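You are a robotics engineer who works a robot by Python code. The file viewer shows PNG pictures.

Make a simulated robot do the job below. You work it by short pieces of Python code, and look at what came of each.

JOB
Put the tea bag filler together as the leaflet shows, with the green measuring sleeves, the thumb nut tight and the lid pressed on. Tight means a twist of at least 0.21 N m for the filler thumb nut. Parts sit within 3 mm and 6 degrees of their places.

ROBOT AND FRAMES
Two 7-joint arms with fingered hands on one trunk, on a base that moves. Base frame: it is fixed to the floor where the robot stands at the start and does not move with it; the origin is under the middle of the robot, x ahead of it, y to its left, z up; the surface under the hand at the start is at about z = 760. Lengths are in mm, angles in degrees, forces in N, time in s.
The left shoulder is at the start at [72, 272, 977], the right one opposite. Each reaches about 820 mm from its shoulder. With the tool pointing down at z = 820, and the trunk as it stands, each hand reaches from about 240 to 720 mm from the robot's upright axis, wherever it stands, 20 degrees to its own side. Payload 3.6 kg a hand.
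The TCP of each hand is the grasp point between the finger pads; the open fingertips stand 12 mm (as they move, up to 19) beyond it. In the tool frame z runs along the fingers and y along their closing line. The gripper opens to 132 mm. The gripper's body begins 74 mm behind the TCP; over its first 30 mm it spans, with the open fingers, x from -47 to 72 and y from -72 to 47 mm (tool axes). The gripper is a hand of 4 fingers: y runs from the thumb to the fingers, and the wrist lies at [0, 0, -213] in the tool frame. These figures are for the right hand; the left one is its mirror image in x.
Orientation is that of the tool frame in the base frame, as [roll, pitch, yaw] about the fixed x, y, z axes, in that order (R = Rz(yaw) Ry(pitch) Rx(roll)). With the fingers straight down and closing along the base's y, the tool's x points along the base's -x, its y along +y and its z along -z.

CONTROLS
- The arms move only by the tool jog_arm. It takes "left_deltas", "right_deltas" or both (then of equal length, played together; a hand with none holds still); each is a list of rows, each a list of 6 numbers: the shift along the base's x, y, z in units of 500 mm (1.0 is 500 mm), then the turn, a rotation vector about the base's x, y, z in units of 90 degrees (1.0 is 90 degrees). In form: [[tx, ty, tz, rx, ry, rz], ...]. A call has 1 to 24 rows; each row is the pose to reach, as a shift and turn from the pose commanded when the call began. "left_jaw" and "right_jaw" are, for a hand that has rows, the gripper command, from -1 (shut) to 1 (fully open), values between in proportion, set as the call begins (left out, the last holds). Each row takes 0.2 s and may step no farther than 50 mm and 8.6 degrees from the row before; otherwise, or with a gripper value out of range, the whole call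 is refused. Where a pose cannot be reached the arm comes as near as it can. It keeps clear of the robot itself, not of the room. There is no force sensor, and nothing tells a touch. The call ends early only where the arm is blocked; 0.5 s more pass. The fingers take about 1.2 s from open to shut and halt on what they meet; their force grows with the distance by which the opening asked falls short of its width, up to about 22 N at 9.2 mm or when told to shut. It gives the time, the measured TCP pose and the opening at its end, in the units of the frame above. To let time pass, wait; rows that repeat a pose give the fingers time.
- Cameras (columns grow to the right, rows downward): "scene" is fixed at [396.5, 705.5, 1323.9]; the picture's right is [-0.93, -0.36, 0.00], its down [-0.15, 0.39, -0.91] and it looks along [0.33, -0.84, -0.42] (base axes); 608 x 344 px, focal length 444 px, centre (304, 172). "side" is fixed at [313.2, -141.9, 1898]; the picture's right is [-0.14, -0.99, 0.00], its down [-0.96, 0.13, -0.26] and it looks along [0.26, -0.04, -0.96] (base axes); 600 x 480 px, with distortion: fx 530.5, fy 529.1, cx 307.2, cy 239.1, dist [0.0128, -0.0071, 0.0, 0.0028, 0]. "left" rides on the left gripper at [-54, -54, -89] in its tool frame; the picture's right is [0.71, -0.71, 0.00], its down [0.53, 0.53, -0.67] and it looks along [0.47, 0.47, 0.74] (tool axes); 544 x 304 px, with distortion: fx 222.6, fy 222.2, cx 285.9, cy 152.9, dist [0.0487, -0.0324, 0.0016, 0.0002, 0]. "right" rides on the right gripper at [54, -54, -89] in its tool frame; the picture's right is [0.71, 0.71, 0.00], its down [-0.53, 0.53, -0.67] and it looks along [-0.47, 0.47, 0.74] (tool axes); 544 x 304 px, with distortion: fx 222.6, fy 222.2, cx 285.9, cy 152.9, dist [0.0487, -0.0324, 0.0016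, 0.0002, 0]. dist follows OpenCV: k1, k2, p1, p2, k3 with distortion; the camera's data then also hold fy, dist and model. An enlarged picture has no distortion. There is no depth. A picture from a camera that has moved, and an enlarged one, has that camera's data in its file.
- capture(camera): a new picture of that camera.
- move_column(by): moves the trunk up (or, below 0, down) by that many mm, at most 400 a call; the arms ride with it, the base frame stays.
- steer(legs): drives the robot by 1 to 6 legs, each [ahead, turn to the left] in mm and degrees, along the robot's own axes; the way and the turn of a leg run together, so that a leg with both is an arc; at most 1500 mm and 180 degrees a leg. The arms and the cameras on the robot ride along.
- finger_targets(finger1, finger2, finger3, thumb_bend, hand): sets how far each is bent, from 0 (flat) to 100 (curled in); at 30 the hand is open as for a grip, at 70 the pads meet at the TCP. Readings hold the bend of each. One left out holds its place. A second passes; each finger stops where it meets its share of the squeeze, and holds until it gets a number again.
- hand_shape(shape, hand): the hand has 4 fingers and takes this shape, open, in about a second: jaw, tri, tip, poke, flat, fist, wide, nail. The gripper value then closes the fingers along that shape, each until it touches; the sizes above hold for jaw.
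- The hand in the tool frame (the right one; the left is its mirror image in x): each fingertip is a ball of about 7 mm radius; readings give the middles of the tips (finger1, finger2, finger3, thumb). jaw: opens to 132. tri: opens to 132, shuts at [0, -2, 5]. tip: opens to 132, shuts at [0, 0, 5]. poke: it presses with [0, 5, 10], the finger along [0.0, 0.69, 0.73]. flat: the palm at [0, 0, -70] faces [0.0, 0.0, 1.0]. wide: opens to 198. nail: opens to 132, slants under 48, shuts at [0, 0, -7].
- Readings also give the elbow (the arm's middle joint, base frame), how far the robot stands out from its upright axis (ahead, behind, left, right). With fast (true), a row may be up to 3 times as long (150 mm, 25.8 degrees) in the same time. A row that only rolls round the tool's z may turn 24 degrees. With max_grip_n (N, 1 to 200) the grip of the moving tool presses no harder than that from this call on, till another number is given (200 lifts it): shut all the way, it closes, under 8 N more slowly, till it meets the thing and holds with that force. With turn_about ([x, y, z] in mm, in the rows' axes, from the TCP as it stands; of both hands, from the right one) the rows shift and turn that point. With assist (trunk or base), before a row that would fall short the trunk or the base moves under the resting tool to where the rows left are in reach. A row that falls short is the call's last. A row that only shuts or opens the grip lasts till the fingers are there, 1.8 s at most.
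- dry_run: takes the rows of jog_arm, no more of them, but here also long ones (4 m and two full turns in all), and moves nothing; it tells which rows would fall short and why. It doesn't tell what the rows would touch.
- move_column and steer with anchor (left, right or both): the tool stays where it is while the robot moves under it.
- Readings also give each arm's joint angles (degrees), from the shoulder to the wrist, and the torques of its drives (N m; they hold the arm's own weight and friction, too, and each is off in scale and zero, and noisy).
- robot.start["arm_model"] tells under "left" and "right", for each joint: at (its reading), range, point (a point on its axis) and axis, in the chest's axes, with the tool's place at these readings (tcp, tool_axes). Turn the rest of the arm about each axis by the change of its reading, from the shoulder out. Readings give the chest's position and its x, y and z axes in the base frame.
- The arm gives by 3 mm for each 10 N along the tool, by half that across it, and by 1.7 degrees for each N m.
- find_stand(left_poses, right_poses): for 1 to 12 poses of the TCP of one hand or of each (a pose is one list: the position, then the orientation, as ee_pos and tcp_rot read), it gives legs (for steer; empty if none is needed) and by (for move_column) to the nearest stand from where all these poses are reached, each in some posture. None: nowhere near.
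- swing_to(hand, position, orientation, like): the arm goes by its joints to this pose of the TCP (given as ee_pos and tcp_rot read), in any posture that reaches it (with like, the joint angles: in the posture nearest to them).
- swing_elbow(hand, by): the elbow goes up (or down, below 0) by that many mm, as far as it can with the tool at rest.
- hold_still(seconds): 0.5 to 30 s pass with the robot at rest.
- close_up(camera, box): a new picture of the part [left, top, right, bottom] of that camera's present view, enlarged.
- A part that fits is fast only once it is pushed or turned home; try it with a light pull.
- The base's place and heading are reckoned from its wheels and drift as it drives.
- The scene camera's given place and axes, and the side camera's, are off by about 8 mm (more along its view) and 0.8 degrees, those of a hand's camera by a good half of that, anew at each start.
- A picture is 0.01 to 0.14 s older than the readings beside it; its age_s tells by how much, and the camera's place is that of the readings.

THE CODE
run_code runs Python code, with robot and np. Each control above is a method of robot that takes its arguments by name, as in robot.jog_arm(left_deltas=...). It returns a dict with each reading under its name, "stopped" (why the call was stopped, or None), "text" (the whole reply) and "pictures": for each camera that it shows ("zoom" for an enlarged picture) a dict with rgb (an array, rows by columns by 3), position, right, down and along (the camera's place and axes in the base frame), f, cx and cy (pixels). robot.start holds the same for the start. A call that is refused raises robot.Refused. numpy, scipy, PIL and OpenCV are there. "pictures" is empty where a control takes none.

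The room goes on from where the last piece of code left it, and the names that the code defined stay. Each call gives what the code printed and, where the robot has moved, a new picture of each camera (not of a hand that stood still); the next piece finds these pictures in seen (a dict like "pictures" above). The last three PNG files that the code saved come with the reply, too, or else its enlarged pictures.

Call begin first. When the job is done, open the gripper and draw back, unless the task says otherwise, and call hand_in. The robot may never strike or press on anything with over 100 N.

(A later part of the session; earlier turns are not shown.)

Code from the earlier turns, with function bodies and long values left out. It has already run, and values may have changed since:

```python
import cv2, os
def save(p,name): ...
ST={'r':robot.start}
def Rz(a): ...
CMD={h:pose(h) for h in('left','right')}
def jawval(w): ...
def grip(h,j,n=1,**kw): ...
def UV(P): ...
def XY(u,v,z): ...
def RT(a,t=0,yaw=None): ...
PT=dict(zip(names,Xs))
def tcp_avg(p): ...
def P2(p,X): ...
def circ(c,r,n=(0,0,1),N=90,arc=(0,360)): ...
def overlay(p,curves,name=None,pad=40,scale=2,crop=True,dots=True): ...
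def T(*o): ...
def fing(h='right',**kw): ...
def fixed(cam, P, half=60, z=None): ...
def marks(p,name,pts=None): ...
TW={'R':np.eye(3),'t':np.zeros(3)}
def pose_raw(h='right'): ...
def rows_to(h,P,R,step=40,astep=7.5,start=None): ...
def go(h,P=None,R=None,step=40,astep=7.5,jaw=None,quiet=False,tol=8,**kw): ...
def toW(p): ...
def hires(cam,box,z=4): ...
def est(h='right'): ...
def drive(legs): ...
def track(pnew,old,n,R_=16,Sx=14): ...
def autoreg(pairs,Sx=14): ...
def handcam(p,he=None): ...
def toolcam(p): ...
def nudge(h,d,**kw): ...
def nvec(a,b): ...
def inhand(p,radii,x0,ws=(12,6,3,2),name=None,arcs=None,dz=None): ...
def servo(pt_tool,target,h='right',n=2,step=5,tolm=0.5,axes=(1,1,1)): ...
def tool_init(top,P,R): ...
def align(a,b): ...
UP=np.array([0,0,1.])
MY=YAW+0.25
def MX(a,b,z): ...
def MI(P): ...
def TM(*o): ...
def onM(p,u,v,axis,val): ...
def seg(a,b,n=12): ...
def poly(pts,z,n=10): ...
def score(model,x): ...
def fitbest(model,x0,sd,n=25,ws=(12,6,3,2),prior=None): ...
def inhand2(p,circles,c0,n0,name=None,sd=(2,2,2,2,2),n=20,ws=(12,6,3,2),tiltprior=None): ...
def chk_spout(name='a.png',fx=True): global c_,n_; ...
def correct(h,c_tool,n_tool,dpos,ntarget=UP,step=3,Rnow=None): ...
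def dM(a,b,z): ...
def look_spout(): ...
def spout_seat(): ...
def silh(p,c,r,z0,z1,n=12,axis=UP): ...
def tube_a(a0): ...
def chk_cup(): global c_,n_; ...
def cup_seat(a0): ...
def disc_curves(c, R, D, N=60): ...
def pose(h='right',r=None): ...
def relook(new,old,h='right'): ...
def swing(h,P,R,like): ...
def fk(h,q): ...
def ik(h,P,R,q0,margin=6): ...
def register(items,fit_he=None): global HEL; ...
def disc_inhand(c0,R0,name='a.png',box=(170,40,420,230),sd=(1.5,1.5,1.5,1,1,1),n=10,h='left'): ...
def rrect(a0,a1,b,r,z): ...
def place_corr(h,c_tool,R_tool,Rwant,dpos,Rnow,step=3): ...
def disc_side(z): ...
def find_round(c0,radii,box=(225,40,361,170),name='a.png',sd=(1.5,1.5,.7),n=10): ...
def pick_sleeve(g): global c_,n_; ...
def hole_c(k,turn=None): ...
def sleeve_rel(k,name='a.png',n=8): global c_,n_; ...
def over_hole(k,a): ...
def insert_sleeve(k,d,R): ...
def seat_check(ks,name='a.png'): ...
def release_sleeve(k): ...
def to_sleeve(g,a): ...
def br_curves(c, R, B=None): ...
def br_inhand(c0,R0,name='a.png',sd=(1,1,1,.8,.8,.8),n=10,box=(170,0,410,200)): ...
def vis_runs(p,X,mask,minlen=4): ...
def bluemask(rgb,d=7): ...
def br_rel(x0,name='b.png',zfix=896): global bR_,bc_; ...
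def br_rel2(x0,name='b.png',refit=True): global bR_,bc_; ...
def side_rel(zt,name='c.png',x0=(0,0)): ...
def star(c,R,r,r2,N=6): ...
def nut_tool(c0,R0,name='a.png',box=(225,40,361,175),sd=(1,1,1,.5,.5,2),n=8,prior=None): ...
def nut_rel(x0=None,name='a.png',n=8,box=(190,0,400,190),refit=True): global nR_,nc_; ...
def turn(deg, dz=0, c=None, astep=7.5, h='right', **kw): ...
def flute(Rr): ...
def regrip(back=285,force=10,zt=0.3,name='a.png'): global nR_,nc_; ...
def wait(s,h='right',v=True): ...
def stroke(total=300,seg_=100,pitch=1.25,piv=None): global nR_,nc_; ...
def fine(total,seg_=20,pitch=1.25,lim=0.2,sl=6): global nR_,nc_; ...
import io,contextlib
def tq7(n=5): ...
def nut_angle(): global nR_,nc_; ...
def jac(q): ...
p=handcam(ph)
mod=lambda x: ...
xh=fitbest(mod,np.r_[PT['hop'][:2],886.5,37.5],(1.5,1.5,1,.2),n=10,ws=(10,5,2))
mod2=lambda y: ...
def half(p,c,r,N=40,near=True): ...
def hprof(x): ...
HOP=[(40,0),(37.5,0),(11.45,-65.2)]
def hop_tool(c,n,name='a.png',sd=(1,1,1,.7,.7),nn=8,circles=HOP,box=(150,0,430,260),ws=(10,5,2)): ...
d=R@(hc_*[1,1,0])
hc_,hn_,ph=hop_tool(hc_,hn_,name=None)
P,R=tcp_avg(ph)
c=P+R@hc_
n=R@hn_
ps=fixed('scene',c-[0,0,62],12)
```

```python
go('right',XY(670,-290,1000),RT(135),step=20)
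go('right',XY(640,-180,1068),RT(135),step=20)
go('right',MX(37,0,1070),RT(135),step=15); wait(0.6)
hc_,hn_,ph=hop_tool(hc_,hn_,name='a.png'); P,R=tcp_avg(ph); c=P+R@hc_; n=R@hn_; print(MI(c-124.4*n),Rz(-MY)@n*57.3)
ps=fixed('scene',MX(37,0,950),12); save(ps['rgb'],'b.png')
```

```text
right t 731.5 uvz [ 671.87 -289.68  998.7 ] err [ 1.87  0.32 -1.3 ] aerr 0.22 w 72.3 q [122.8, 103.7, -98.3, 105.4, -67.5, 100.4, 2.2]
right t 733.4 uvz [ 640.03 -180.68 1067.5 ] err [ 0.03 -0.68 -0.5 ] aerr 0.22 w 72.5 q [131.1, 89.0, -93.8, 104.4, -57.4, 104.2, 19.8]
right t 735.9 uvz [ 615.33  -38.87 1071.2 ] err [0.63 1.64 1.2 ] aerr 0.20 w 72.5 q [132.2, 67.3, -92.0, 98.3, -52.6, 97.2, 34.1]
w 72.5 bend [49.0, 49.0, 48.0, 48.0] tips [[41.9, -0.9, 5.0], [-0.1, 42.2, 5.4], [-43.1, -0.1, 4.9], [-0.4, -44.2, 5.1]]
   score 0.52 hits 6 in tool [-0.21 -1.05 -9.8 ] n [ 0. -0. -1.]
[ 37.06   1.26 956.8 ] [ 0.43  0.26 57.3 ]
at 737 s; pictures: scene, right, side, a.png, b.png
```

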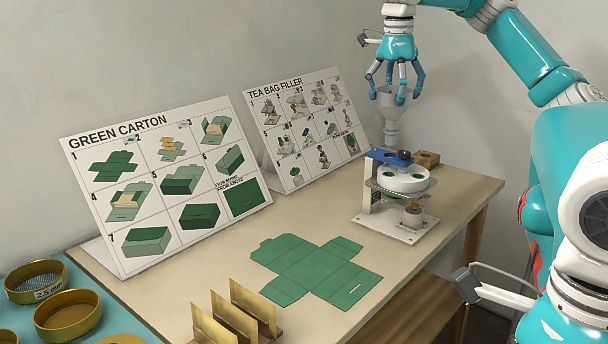

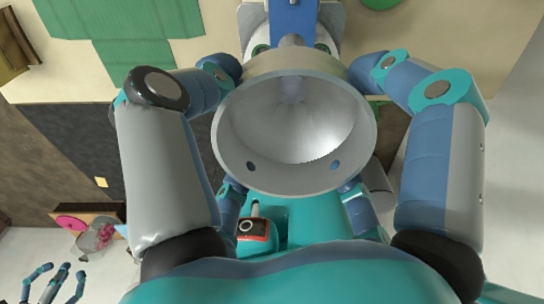

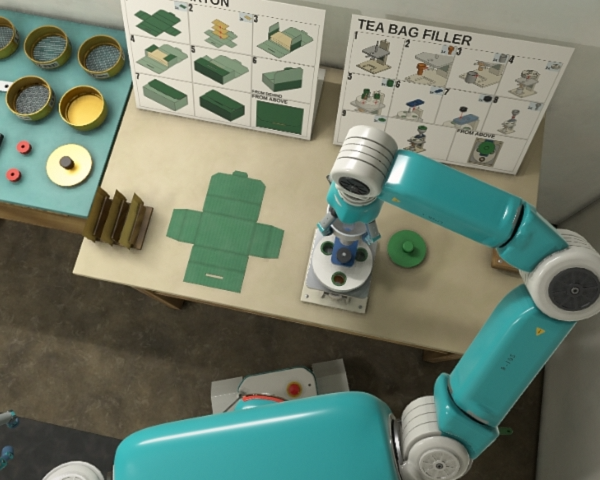

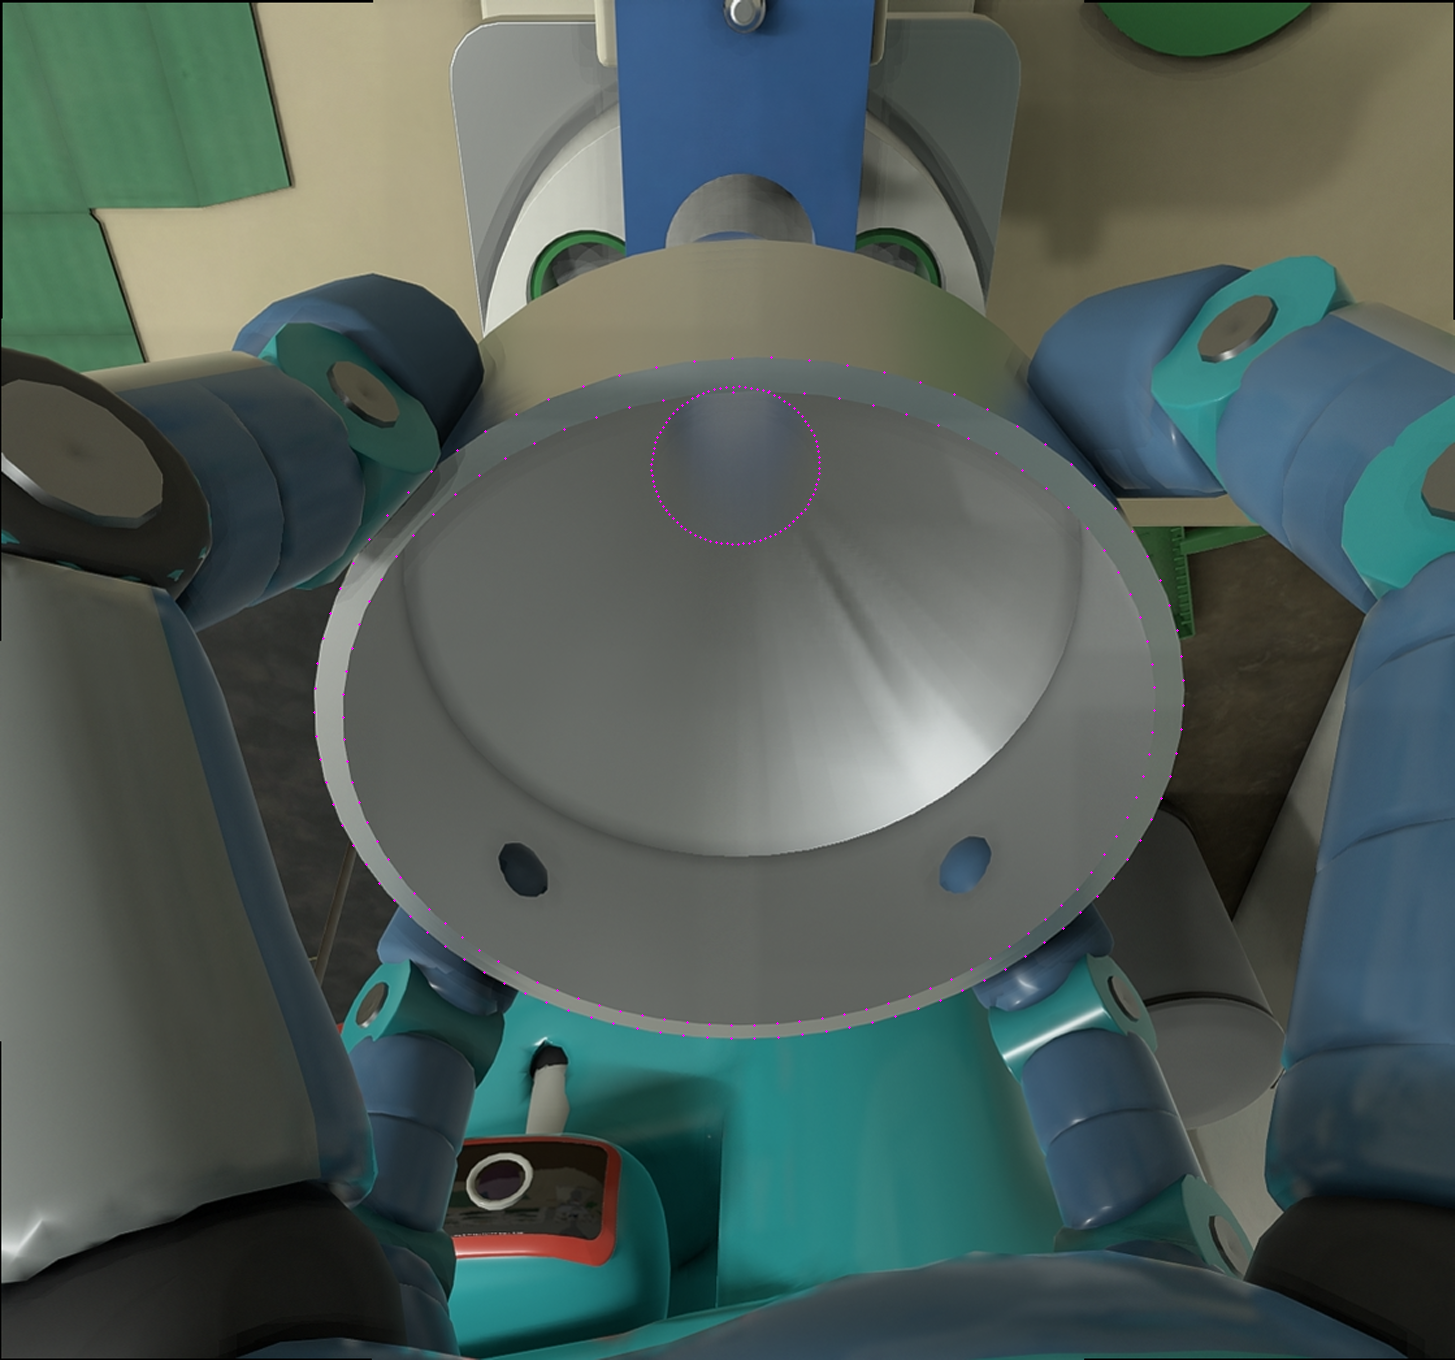

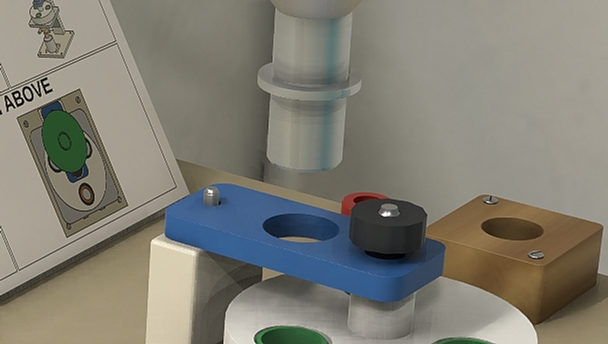

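```python
def hop_rel(name='a.png',xb0=None):
    global hc_,hn_
    with contextlib.redirect_stdout(io.StringIO()): hc_,hn_,_=hop_tool(hc_,hn_,name=None,sd=(.4,.4,.4,.3,.3),nn=5,ws=(5,3,2))
    ph=hires('right',(235,0,350,70),6); p=handcam(ph); P,R=p['T']
    lim=P2(p,circ(P+R@(hc_-28.2*hn_),40,R@hn_,N=200))
    m=np.zeros(p['rgb'].shape[:2],np.uint8); cv2.fillPoly(m,[lim.round().astype(np.int32)],1); m=cv2.dilate(m,np.ones((9,9),np.uint8))>0
    def full(x):
        c=MX(x[0],x[1],x[2]); Rm=Rz(MY+x[3]); b=br_curves(c,Rm); return b[1:5]+[b[6]]
    x0=np.array([0,0,926.6,0]) if xb0 is None else xb0
    runs=[vis_runs(p,X,m) for X in full(x0)]
    mod=lambda x:[(p,X[r]) for X,rr in zip(full(x),runs) for r in rr]
    x=fitbest(mod,x0,(1,1,.5,.3),n=10,ws=(10,5,2),prior=lambda x:np.array([(x[2]-926.6)*2,x[3]*2]))
    hole=MX(*x[:3])+Rz(MY+x[3])@[37,0,0]; n=R@hn_; foot=P+R@hc_-124.4*n
    d=Rz(-MY)@(foot-hole); print('\nbridge',x,'foot - hole',d,'tilt',(Rz(-MY)@n*57.3)[:2],'in tool',hc_,hn_*57.3)
    if name: overlay(p,[c for _,c in mod(x)],name,crop=False,scale=1.5)
    return x,d,R,foot,n
def hop_scene(foot0,name='b.png'):
    ps=fixed('scene',MX(37,0,945),12); zf=foot0[2]
    mh=lambda y:[(ps,circ(MX(37+y[0],0,926.6+y[1]),14.51,N=80))]
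    y=fitbest(mh,[0,0],(.3,.3),n=4,ws=(3,2,1.5))
    def ms(x):
        n=dM(x[2]/57.3,0,1); c=MX(x[0],0,x[1])
        return [(ps,k) for k in silh(ps,c,14,3,26,axis=n)+silh(ps,c,14,37,56,axis=n)+[half(ps,c+32.8*n,19,30),half(ps,c+29.8*n,19,30),half(ps,c+59.1*n,14,20)]]
    x=fitbest(ms,[37,zf,0],(1,1,.3),n=14,ws=(4,2,1.5))
    print('\nscene: hole',y,'foot a - hole a %.2f'%(x[0]-37-y[0]),'foot above the bridge %.2f'%(x[1]-926.6-y[1]),'tilt a %.2f'%x[2])
    overlay(ps,[c for _,c in mh(y)+ms(x)],name,crop=True,scale=4)
xb,d,Rn,foot,n=hop_rel(); hop_scene(foot)
pd=fixed('side',MX(37,0,950),30); save(pd['rgb'],'c.png')
```

```text
score 0.90 hits 9 
bridge [  0.89  -0.84 927.13  -0.36] foot - hole [-0.83  2.33 29.66] tilt [0.43 0.27] in tool [-0.21 -1.05 -9.79] [  0.1   -0.19 -57.3 ]
   score 0.87 hits 4    score 0.63 hits 12 
scene: hole [-0.56  0.63] foot a - hole a 0.84 foot above the bridge 28.48 tilt a 0.67
at 737 s; pictures: a.png, b.png, c.png
```

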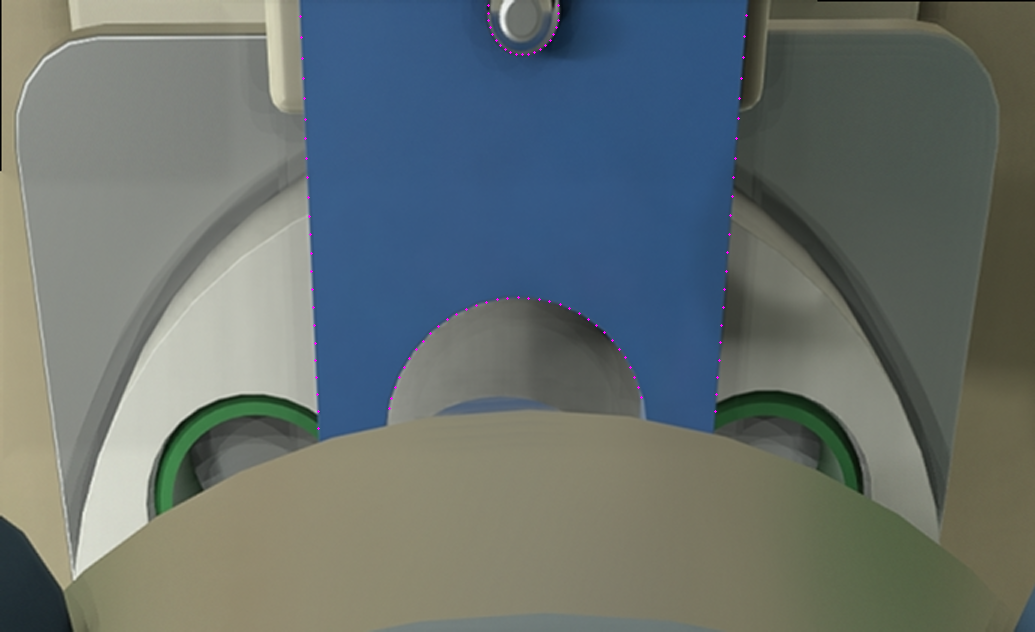

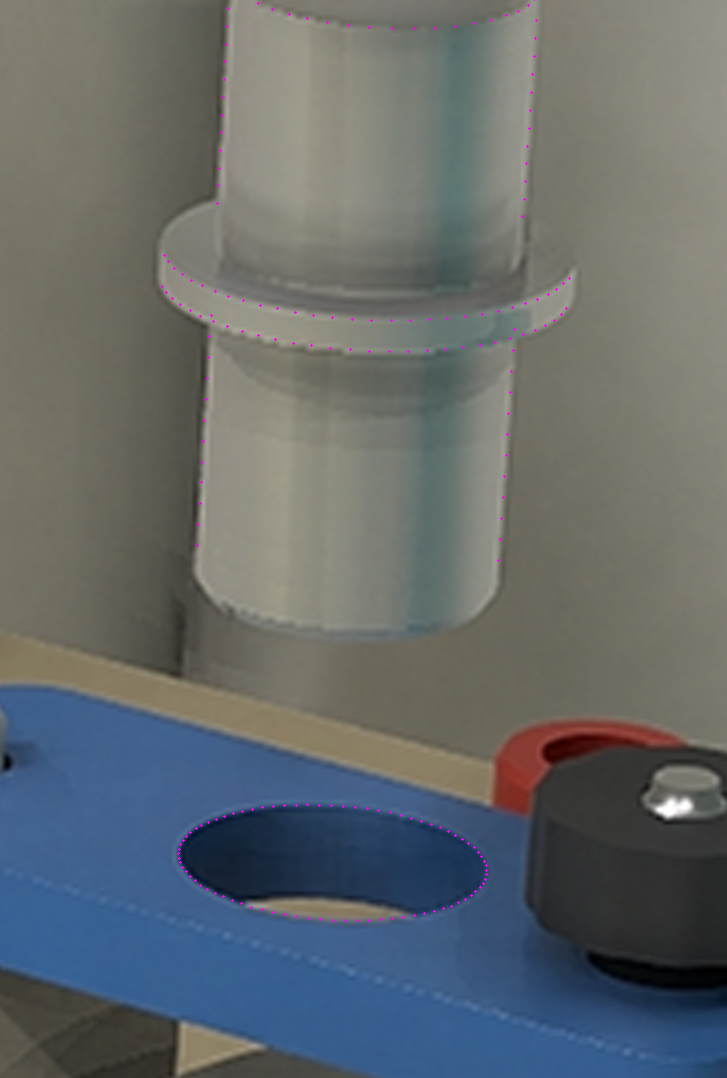

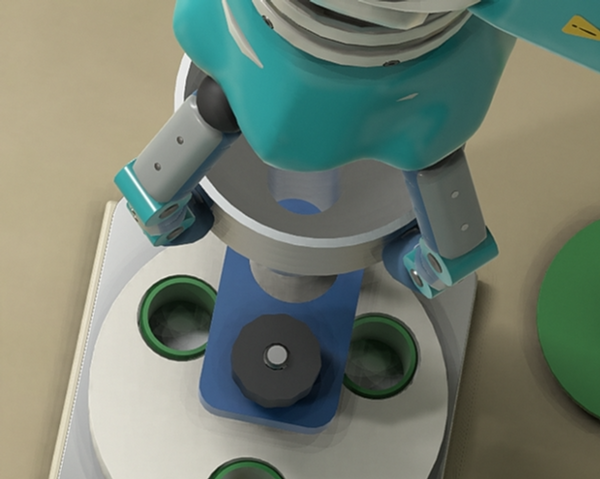

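```python
correct('right',hc_-124.4*hn_,hn_,dM(0.6,-1.9,-25),step=4,Rnow=Rn); wait(0.6)
xb,d,Rn,foot,n=hop_rel(xb0=xb); hop_scene(foot)
```

```text
right t 738.4 uvz [ 613.71  -42.4  1045.8 ] err [-0.73  0.54  0.81] aerr 0.37 w 72.5 q [130.1, 69.0, -92.3, 102.9, -54.5, 93.6, 35.5]
w 72.5 bend [49.0, 49.0, 48.0, 48.0] tips [[41.9, -0.9, 5.0], [-0.1, 42.2, 5.4], [-43.1, -0.1, 4.9], [-0.4, -44.2, 5.1]]
   score 0.89 hits 7 
bridge [  0.72  -1.1  926.49  -0.29] foot - hole [-1.8   0.18  4.6 ] tilt [ 0.23 -0.14] in tool [-0.21 -1.05 -9.79] [  0.14  -0.21 -57.3 ]
   score 0.54 hits 4    score 0.69 hits 7 
scene: hole [-0.56  0.7 ] foot a - hole a -1.56 foot above the bridge 4.59 tilt a 0.28
at 739 s; pictures: scene, right, side, a.png, b.png
```

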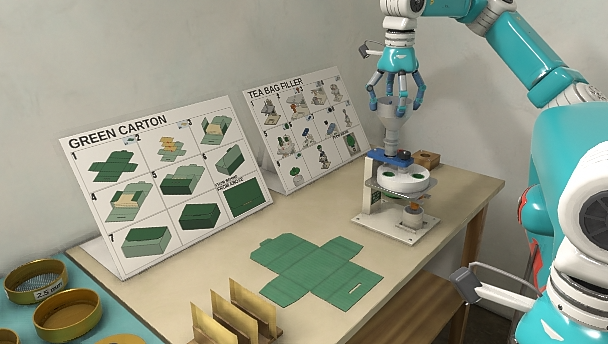

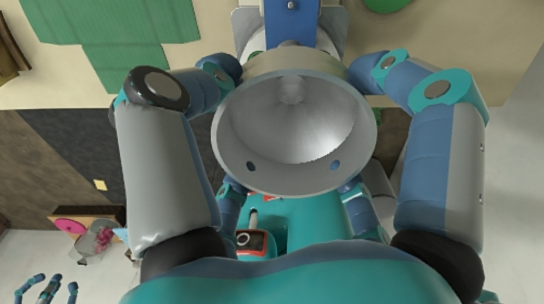

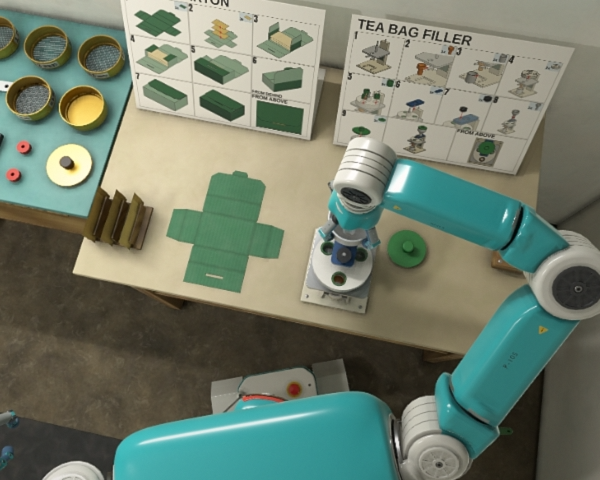

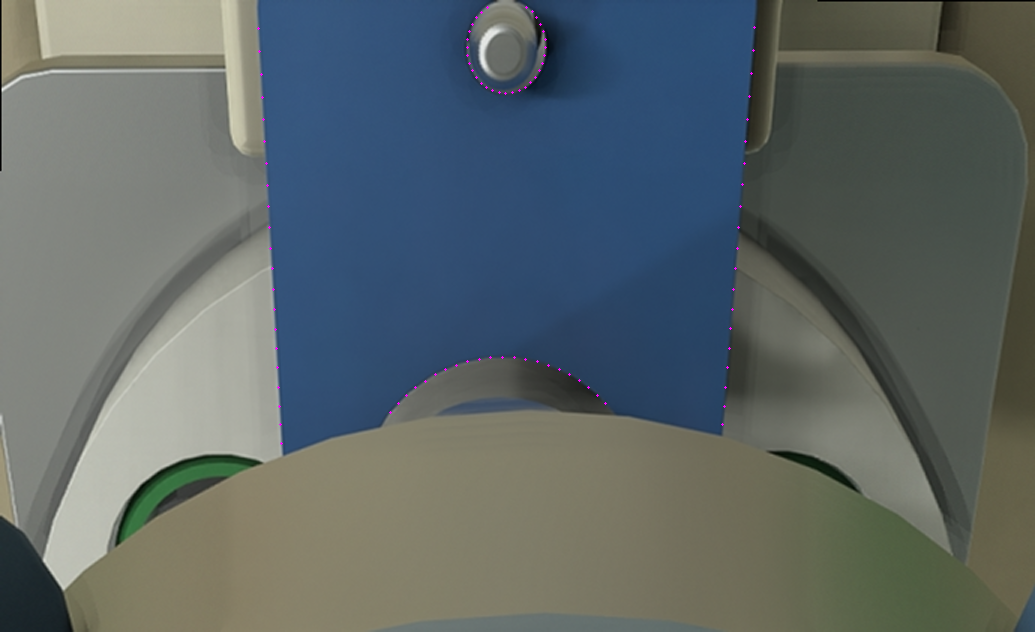

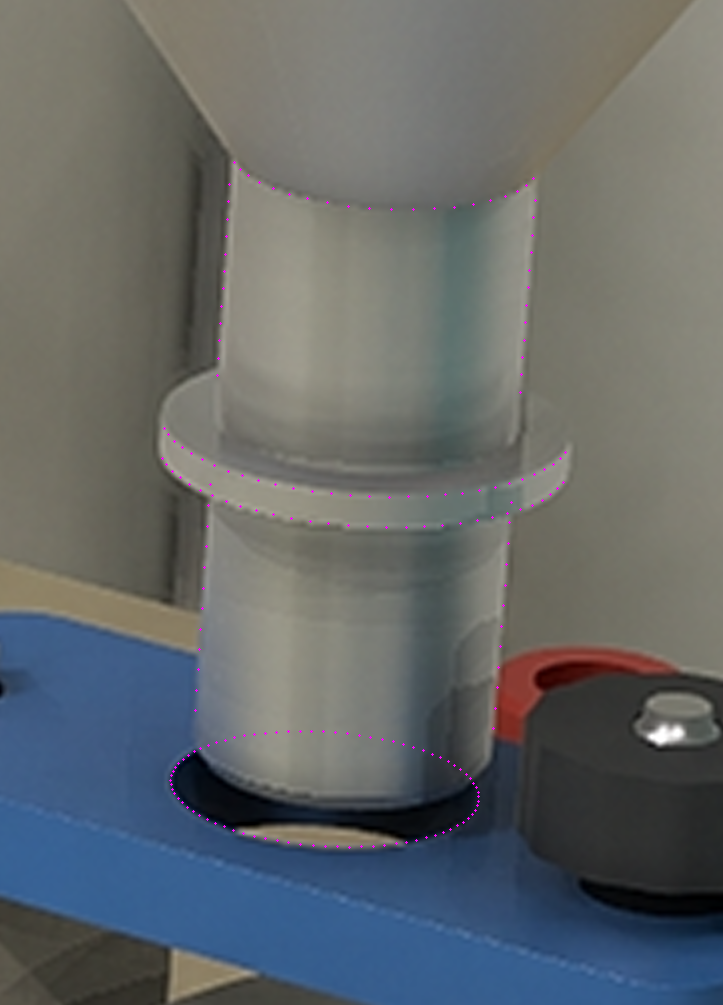

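```python
nudge('right',dM(1.5,-0.1,-2),step=2); wait(0.6)
xb,d,Rn,foot,n=hop_rel(xb0=xb,name=None); hop_scene(foot)
```

```text
right t 739.9 uvz [ 614.71  -44.06 1044.1 ] err [-1.23 -1.02  1.11] aerr 0.37 w 72.5 q [129.8, 69.2, -92.4, 103.0, -54.7, 93.5, 35.3]
w 72.5 bend [49.0, 49.0, 48.0, 48.0] tips [[41.9, -0.9, 5.0], [-0.1, 42.2, 5.4], [-43.1, -0.1, 4.9], [-0.4, -44.2, 5.1]]
   score 0.84 hits 7 
bridge [  0.4   -1.72 927.18  -0.39] foot - hole [-0.37 -0.67  2.73] tilt [ 0.25 -0.19] in tool [-0.2  -1.05 -9.83] [  0.21  -0.2  -57.3 ]
   score 0.53 hits 4    score 0.68 hits 12 
scene: hole [-0.57  0.71] foot a - hole a -0.70 foot above the bridge 2.85 tilt a 0.28
at 741 s; pictures: scene, side, b.png
```

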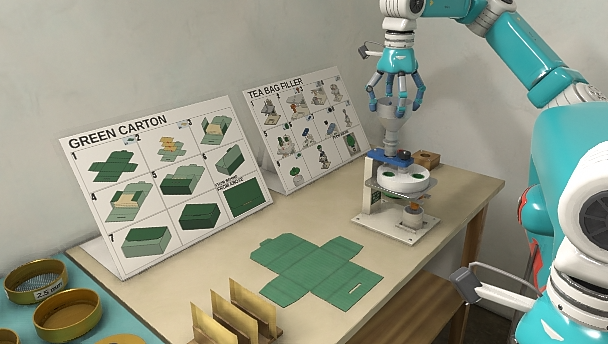

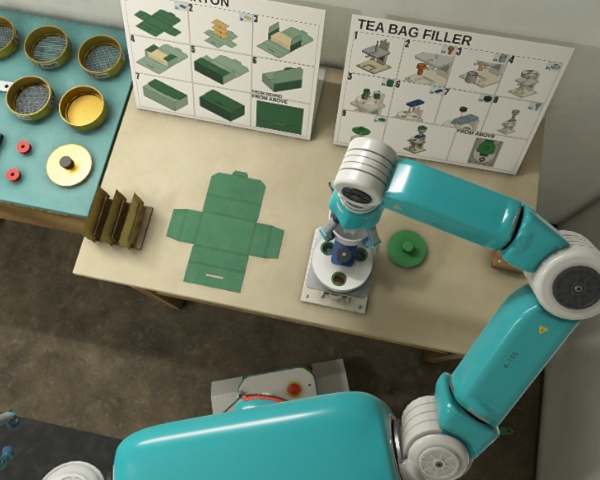

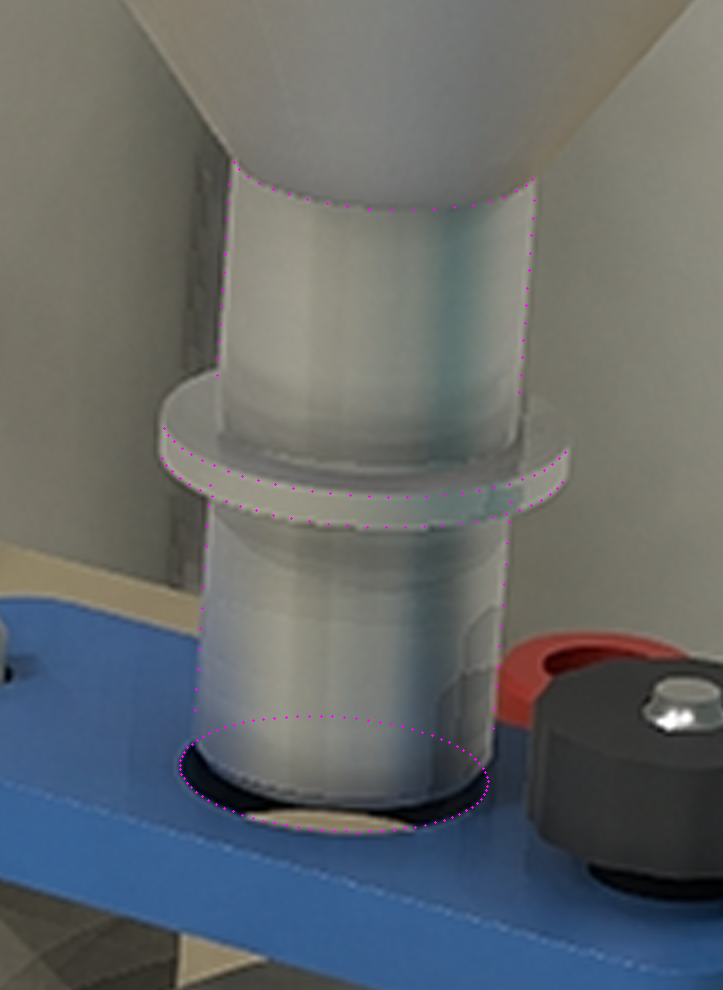

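```python
nudge('right',dM(0.35,0.55,-1),step=2); wait(0.5)
xb,d,Rn,foot,n=hop_rel(xb0=xb,name=None); hop_scene(foot)
if np.linalg.norm(d[:2])<0.7:
    nudge('right',dM(-d[0]*.5,-d[1]*.5,-6),step=1); wait(0.5)
    xb,d,Rn,foot,n=hop_rel(xb0=xb,name=None); hop_scene(foot); print(ST['r']['right_joint torques'])
```

```text
right t 741.2 uvz [ 615.75  -43.38 1042.7 ] err [-0.54 -0.9   0.71] aerr 0.37 w 72.6 q [129.6, 68.9, -92.4, 102.8, -54.9, 93.3, 35.3]
w 72.6 bend [49.0, 49.0, 48.0, 48.0] tips [[41.9, -0.9, 5.0], [-0.1, 42.2, 5.4], [-43.1, -0.1, 4.9], [-0.4, -44.2, 5.1]]
   score 0.76 hits 4 
bridge [  0.03  -1.8  926.54  -0.33] foot - hole [1.1  0.33 1.37] tilt [0.04 0.01] in tool [-0.34 -1.05 -9.94] [ -0.07  -0.2  -57.3 ]
   score 0.51 hits 4    score 0.67 hits 9 
scene: hole [-0.39  0.61] foot a - hole a 1.26 foot above the bridge 1.09 tilt a 0.11
at 742 s; pictures: scene, side, b.png
```

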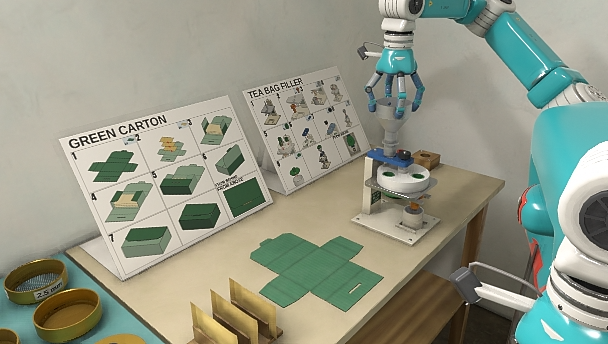

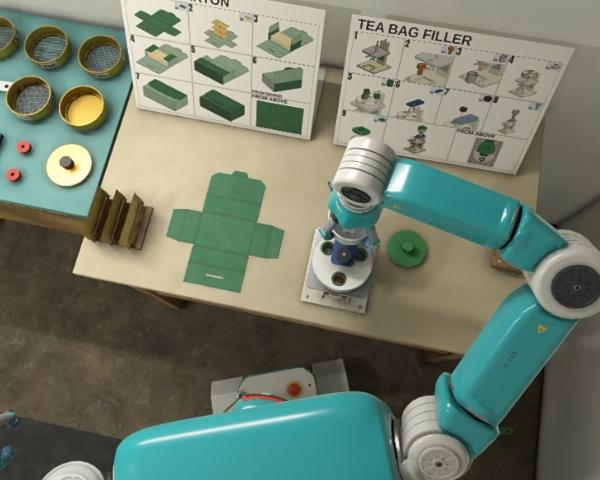

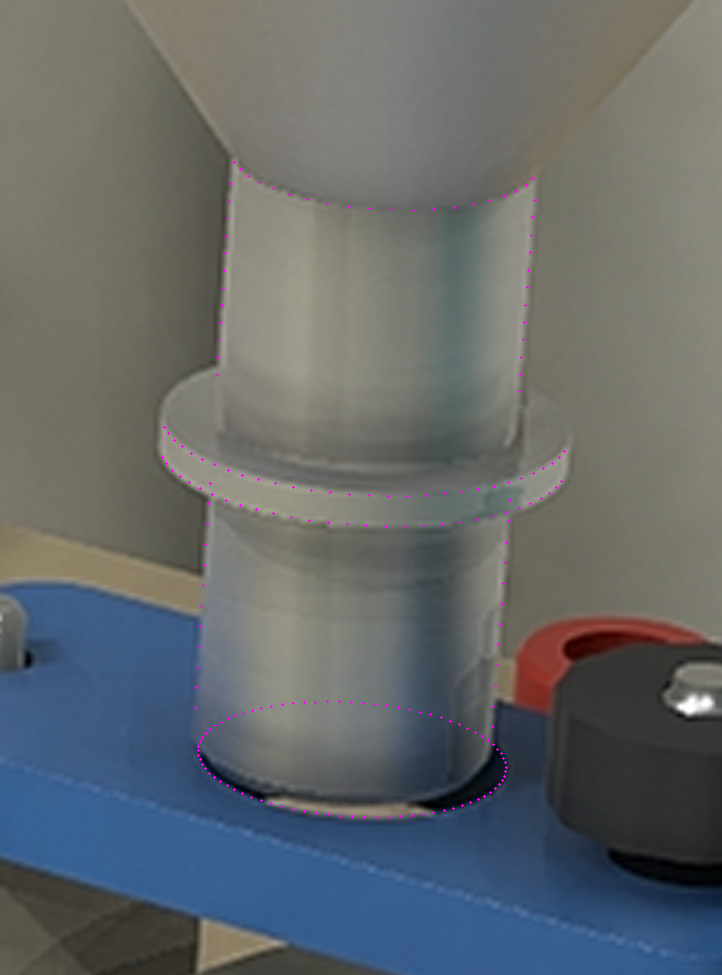

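```python
for k in range(3):
    nudge('right',dM(-d[0]*.55,-d[1]*.55,0),step=2,quiet=True); wait(0.5,v=False)
    xb,d,Rn,foot,n=hop_rel(xb0=xb,name=None)
    if np.linalg.norm(d[:2])<0.55: break
if np.linalg.norm(d[:2])<0.8:
    nudge('right',dM(0,0,-5),step=1); wait(0.5)
    xb,d,Rn,foot,n=hop_rel(xb0=xb,name=None); print(ST['r']['right_joint torques'])
hop_scene(foot)
```

```text
score 0.83 hits 8 
bridge [  0.4   -1.05 926.44  -0.35] foot - hole [0.63 0.2  2.06] tilt [0.04 0.05] in tool [-0.34 -1.05 -9.94] [ -0.06  -0.21 -57.3 ]
   score 0.83 hits 8 
bridge [  0.41  -1.06 926.38  -0.39] foot - hole [ 0.22 -0.02  1.72] tilt [0.04 0.05] in tool [-0.34 -1.05 -9.94] [ -0.07  -0.21 -57.3 ]
right t 745.7 uvz [ 614.3   -41.66 1039.1 ] err [-1.04  1.12  2.11] aerr 0.32 w 72.6 q [129.3, 69.1, -92.5, 103.6, -55.1, 92.8, 35.6]
w 72.6 bend [49.0, 49.0, 48.0, 48.0] tips [[41.9, -0.9, 5.0], [-0.1, 42.2, 5.4], [-43.1, -0.1, 4.9], [-0.4, -44.2, 5.1]]
   score 0.80 hits 7 
bridge [  0.43  -1.19 925.89  -0.4 ] foot - hole [ 0.14  0.1  -2.94] tilt [0.02 0.12] in tool [-0.33 -1.05 -9.94] [ -0.06  -0.2  -57.3 ]
[13.41, 0.85, 4.28, -2.2, 0.07, -0.1, 0.06]
   score 0.42 hits 4    score 0.67 hits 9 
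scene: hole [-0.44  0.63] foot a - hole a 0.16 foot above the bridge -3.11 tilt a 0.21
at 746 s; pictures: scene, right, side, b.png
```

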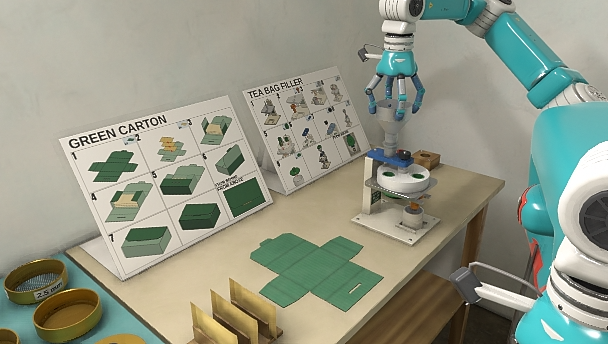

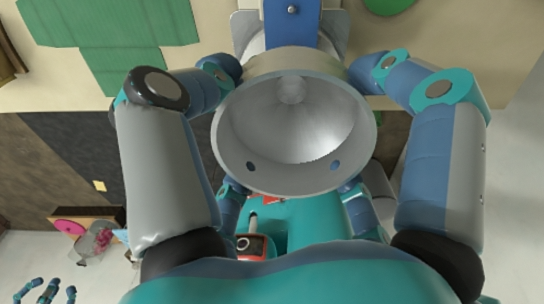

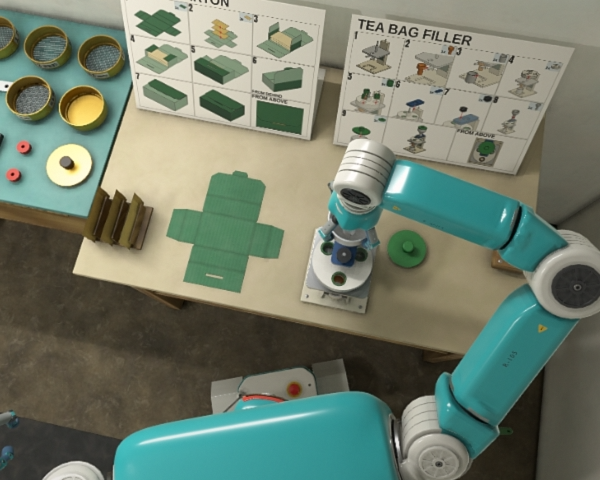

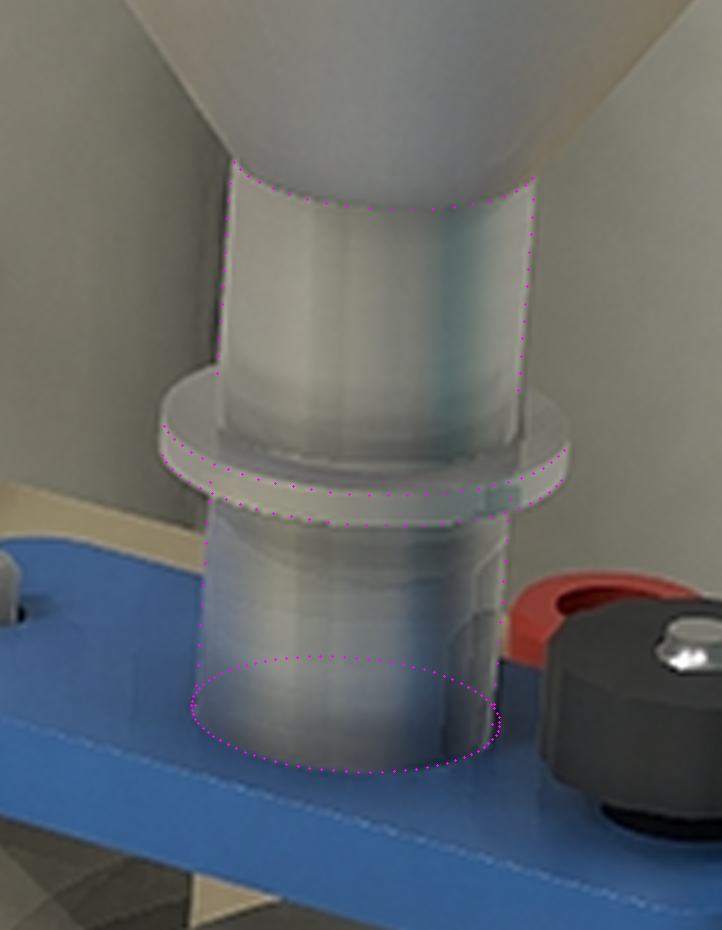

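```python
for dz in (12,12):
    nudge('right',[0,0,-dz],step=1.5); wait(0.5,v=False)
    z0=hc_[2]; hc_,hn_,ph=hop_tool(hc_,hn_,name=None,sd=(.4,.4,.4,.3,.3),nn=5,ws=(5,3,2)); P,R=tcp_avg(ph); print(MI(P+R@hc_),hn_*57.3,ST['r']['right_joint torques'])
    if abs(hc_[2]-z0)>0.8: break
ps=fixed('scene',MX(37,0,935),12); save(ps['rgb'],'b.png')
```

```text
right t 748.3 uvz [ 614.6   -42.51 1024.9 ] err [-0.74  0.27 -0.09] aerr 0.41 w 72.6 q [129.0, 69.4, -94.2, 105.4, -55.8, 90.4, 35.8]
   score 0.57 hits 5 in tool [-0.34 -1.05 -9.94] n [-0. -0. -1.]
[  37.16   -1.3  1035.3 ] [ -0.06  -0.2  -57.3 ] [13.65, 0.64, 4.19, -2.4, 0.08, -0.02, -0.02]
right t 750.9 uvz [ 615.79  -42.31 1014.2 ] err [0.46 0.48 1.21] aerr 0.37 w 72.5 q [127.9, 69.6, -94.5, 106.7, -56.7, 89.0, 36.3]
   score 0.57 hits 5 in tool [-0.28 -1.19 -9.9 ] n [ 0. -0. -1.]
[  38.62   -1.51 1024.05] [  0.13  -0.17 -57.3 ] [13.54, 0.74, 4.26, -2.33, 0.05, 0.01, -0.01]
at 751 s; pictures: scene, right, side, b.png
```

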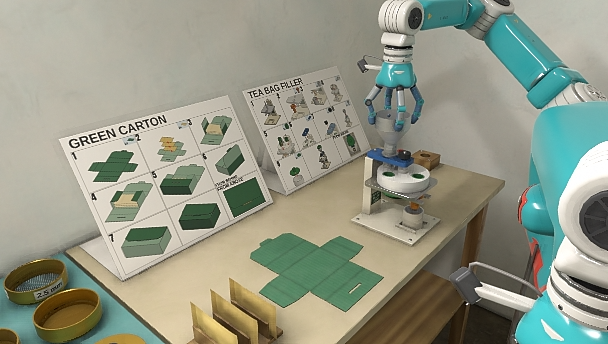

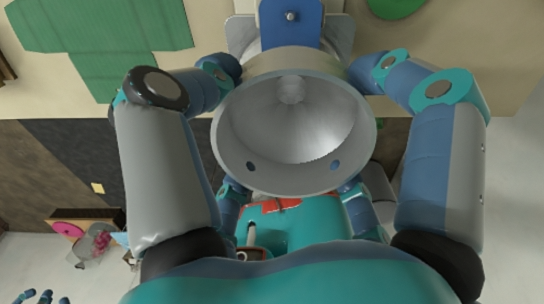

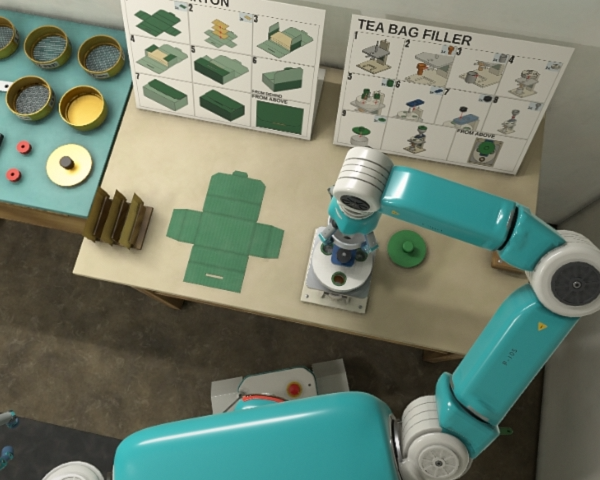

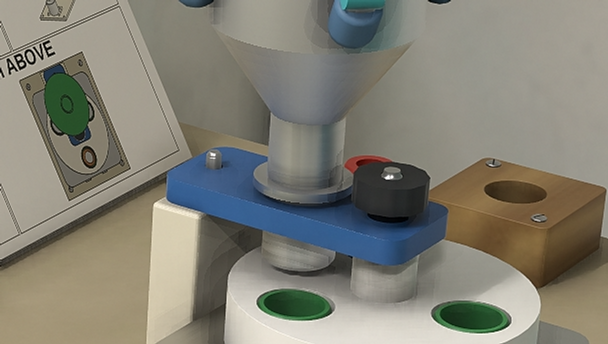

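```python
for dz in (2,1.5,1.0):
    nudge('right',[0,0,-dz],step=1,quiet=True); wait(0.5,v=False)
    hc_,hn_,ph=hop_tool(hc_,hn_,name=None,sd=(.4,.4,.4,.3,.3),nn=5,ws=(5,3,2)); P,R=tcp_avg(ph); print(MI(P+R@hc_),CMD['right'][0][2],ST['r']['right_joint torques'])
    if ST['r']['right_joint torques'][0]<12.3: break
grip('right',jawval(98)); wait(0.5)
hc_,hn_,ph=hop_tool(hc_,hn_,name=None,sd=(.6,.6,.6,.3,.3),nn=6); P,R=tcp_avg(ph); print('free',MI(P+R@hc_),Rz(-MY)@R@hn_*57.3)
nudge('right',[0,0,40],step=8); wait(0.5)
hc_,hn_,ph=hop_tool(hc_+[0,0,40],hn_,name='a.png',sd=(.6,.6,.6,.3,.3),nn=6,box=(180,0,400,190)); P,R=tcp_avg(ph); HC=P+R@hc_; print('free',MI(HC),Rz(-MY)@R@hn_*57.3)
hop_scene(np.array([0,0,897.]))
```

```text
score 0.57 hits 5 in tool [-0.28 -1.2  -9.89] n [ 0. -0. -1.]
[  38.22   -1.21 1022.17] 1010.99084696624 [13.84, 0.73, 4.28, -2.29, 0.08, -0.02, -0.02]
   score 0.57 hits 5 in tool [ -0.3   -1.18 -10.15] n [-0. -0. -1.]
[  38.03   -0.59 1022.13] 1009.49084696624 [12.52, 0.17, 3.84, -2.09, 0.05, -0.12, -0.02]
   score 0.56 hits 5 in tool [ -0.27  -1.24 -10.21] n [-0. -0. -1.]
[  37.82   -0.69 1022.1 ] 1008.49084696624 [11.84, 0.27, 3.63, -1.72, 0.24, -0.04, 0.0]
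right width 96.1 bend [41.0, 40.0, 41.0, 41.0] tips [[55.1, -0.5, 4.6], [-0.9, 56.7, 4.8], [-55.1, -0.1, 4.2], [-0.5, -54.7, 4.6]]
w 96.2 bend [41.0, 40.0, 41.0, 41.0] tips [[55.1, -0.5, 4.6], [-0.9, 56.7, 4.8], [-55.1, -0.1, 4.2], [-0.5, -54.7, 4.6]]
   score 0.57 hits 4 in tool [  0.04  -0.9  -12.24] n [-0. -0. -1.]
free [  38.22   -0.61 1021.01] [ 0.09  0.01 57.3 ]
right t 758.7 uvz [ 614.97  -42.07 1050.5 ] err [-0.37  0.72  2.01] aerr 0.32 w 96.2 q [130.3, 68.8, -92.4, 102.1, -54.3, 94.1, 35.1]
w 96.2 bend [41.0, 40.0, 41.0, 41.0] tips [[55.1, -0.5, 4.6], [-0.9, 56.7, 4.8], [-55.1, -0.1, 4.2], [-0.5, -54.7, 4.6]]
   score 0.66 hits 5 in tool [-0.25 -1.02 28.37] n [-0. -0. -1.]
free [  37.92   -0.97 1021.49] [ 0.02 -0.   57.3 ]
   score 0.24 hits 1    score 0.58 hits 13 
scene: hole [-0.36  1.92] foot a - hole a 0.66 foot above the bridge -31.10 tilt a -0.01
at 759 s; pictures: scene, right, side, a.png, b.png
```

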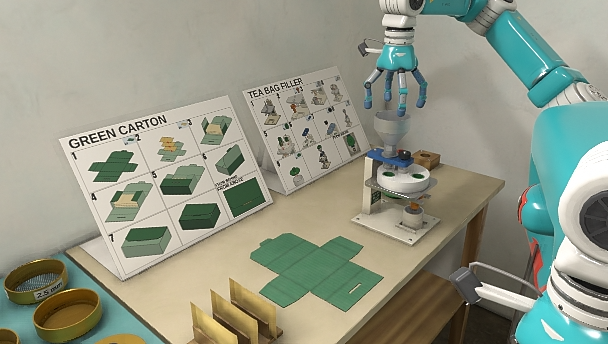

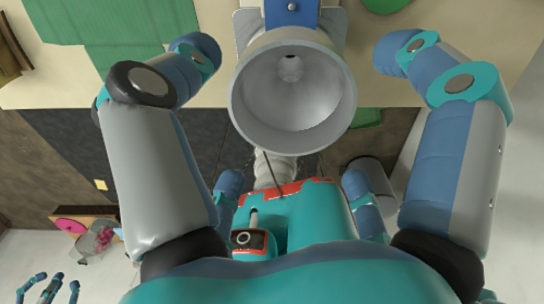

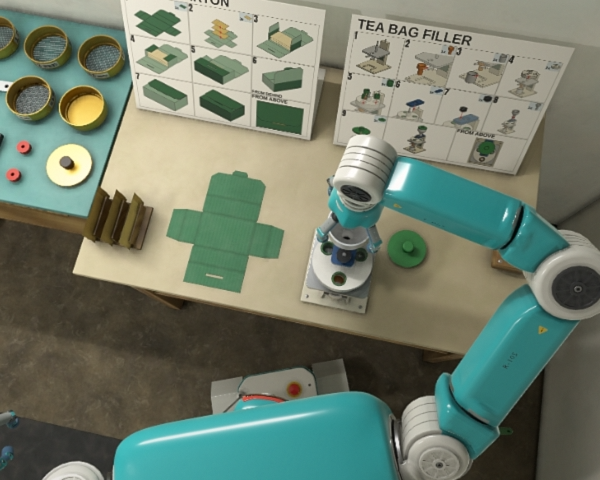

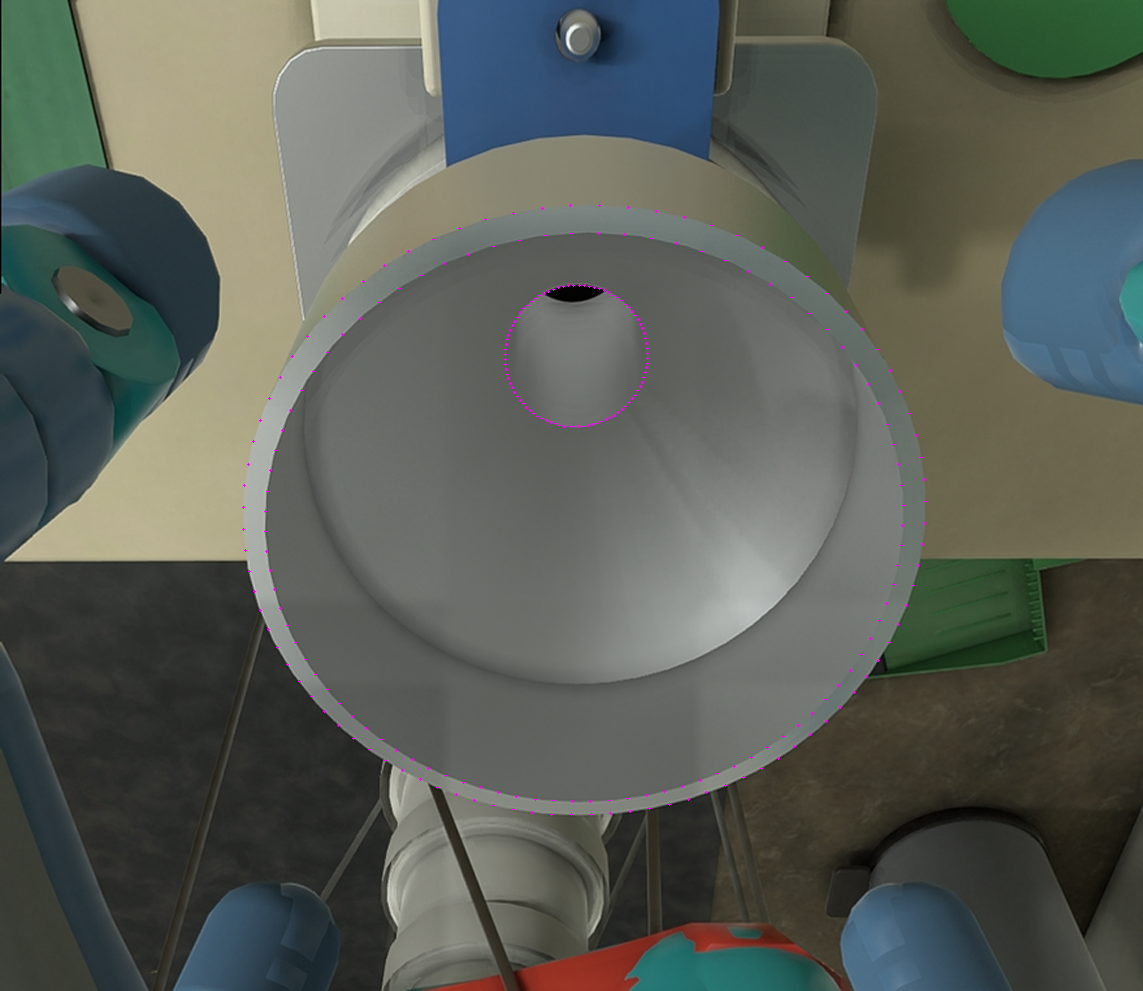

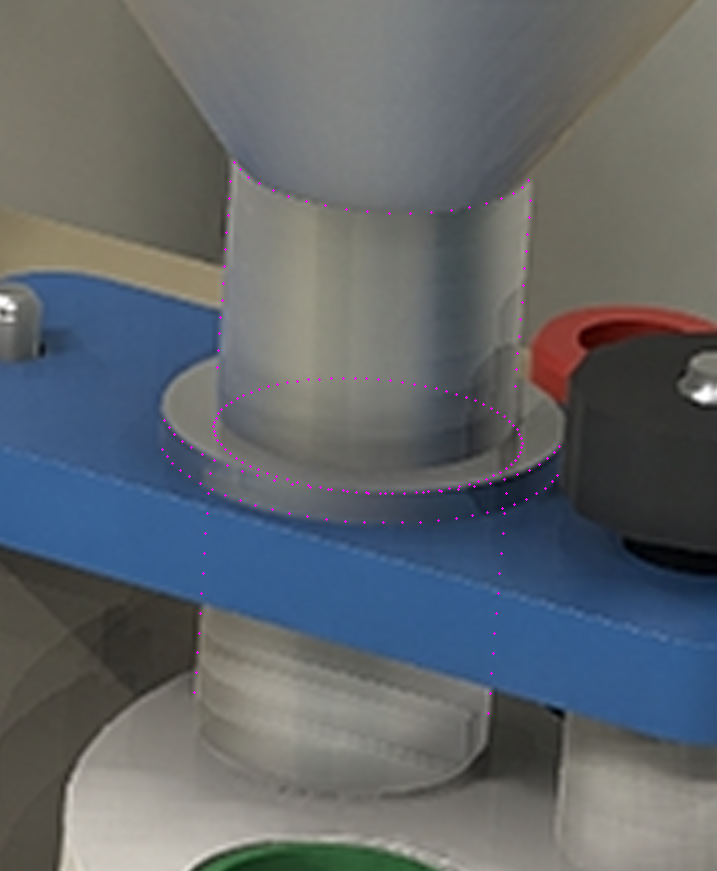

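```python
nudge('right',[0,0,10],step=10)
go('right',XY(668,-190,1058),RT(135),step=20,jaw=jawval(50))
go('right',XY(666,-180,950),RT(135),step=20)
print(UV(TW['R']@np.array(ST['r']['right_elbow'])+TW['t']))
go('right',XY(664,-177,860),RT(135),step=15); wait(0.5)
ph=hires('right',(190,0,400,170),4); p=handcam(ph); c=PT['knob']
overlay(p,[circ(c,11,N=40),circ(c-[0,0,16],40,N=80)],'a.png',crop=False,scale=1.3)
pl=fixed('side',c,30); save(pl['rgb'],'b.png')
```

```text
right t 759.9 uvz [ 615.16  -42.   1059.8 ] err [-0.18  0.78  1.31] aerr 0.37 w 96.2 q [131.0, 68.5, -91.9, 100.9, -53.7, 95.3, 34.8]
right t 762.0 uvz [ 668.22 -190.08 1059.3 ] err [ 0.22 -0.08  1.3 ] aerr 0.36 w 51.0 q [127.6, 88.4, -93.7, 99.3, -60.2, 103.8, 14.4]
right t 763.5 uvz [ 666.37 -180.56  951.6 ] err [ 0.37 -0.56  1.6 ] aerr 0.28 w 51.0 q [118.6, 90.2, -98.8, 111.5, -66.5, 88.0, 18.3]
[ 493.56 -436.1  1168.7 ]
right t 765.3 uvz [ 663.43 -176.71  860.9 ] err [-0.57  0.29  0.9 ] aerr 0.36 w 51.0 q [109.8, 88.5, -104.1, 116.7, -74.6, 74.7, 21.5]
w 51.0 bend [55.0, 55.0, 55.0, 55.0] tips [[31.4, -0.5, 4.8], [0.5, 31.7, 5.2], [-30.8, 0.9, 4.6], [0.5, -31.3, 5.1]]
at 766 s; pictures: scene, right, side, a.png, b.png
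```

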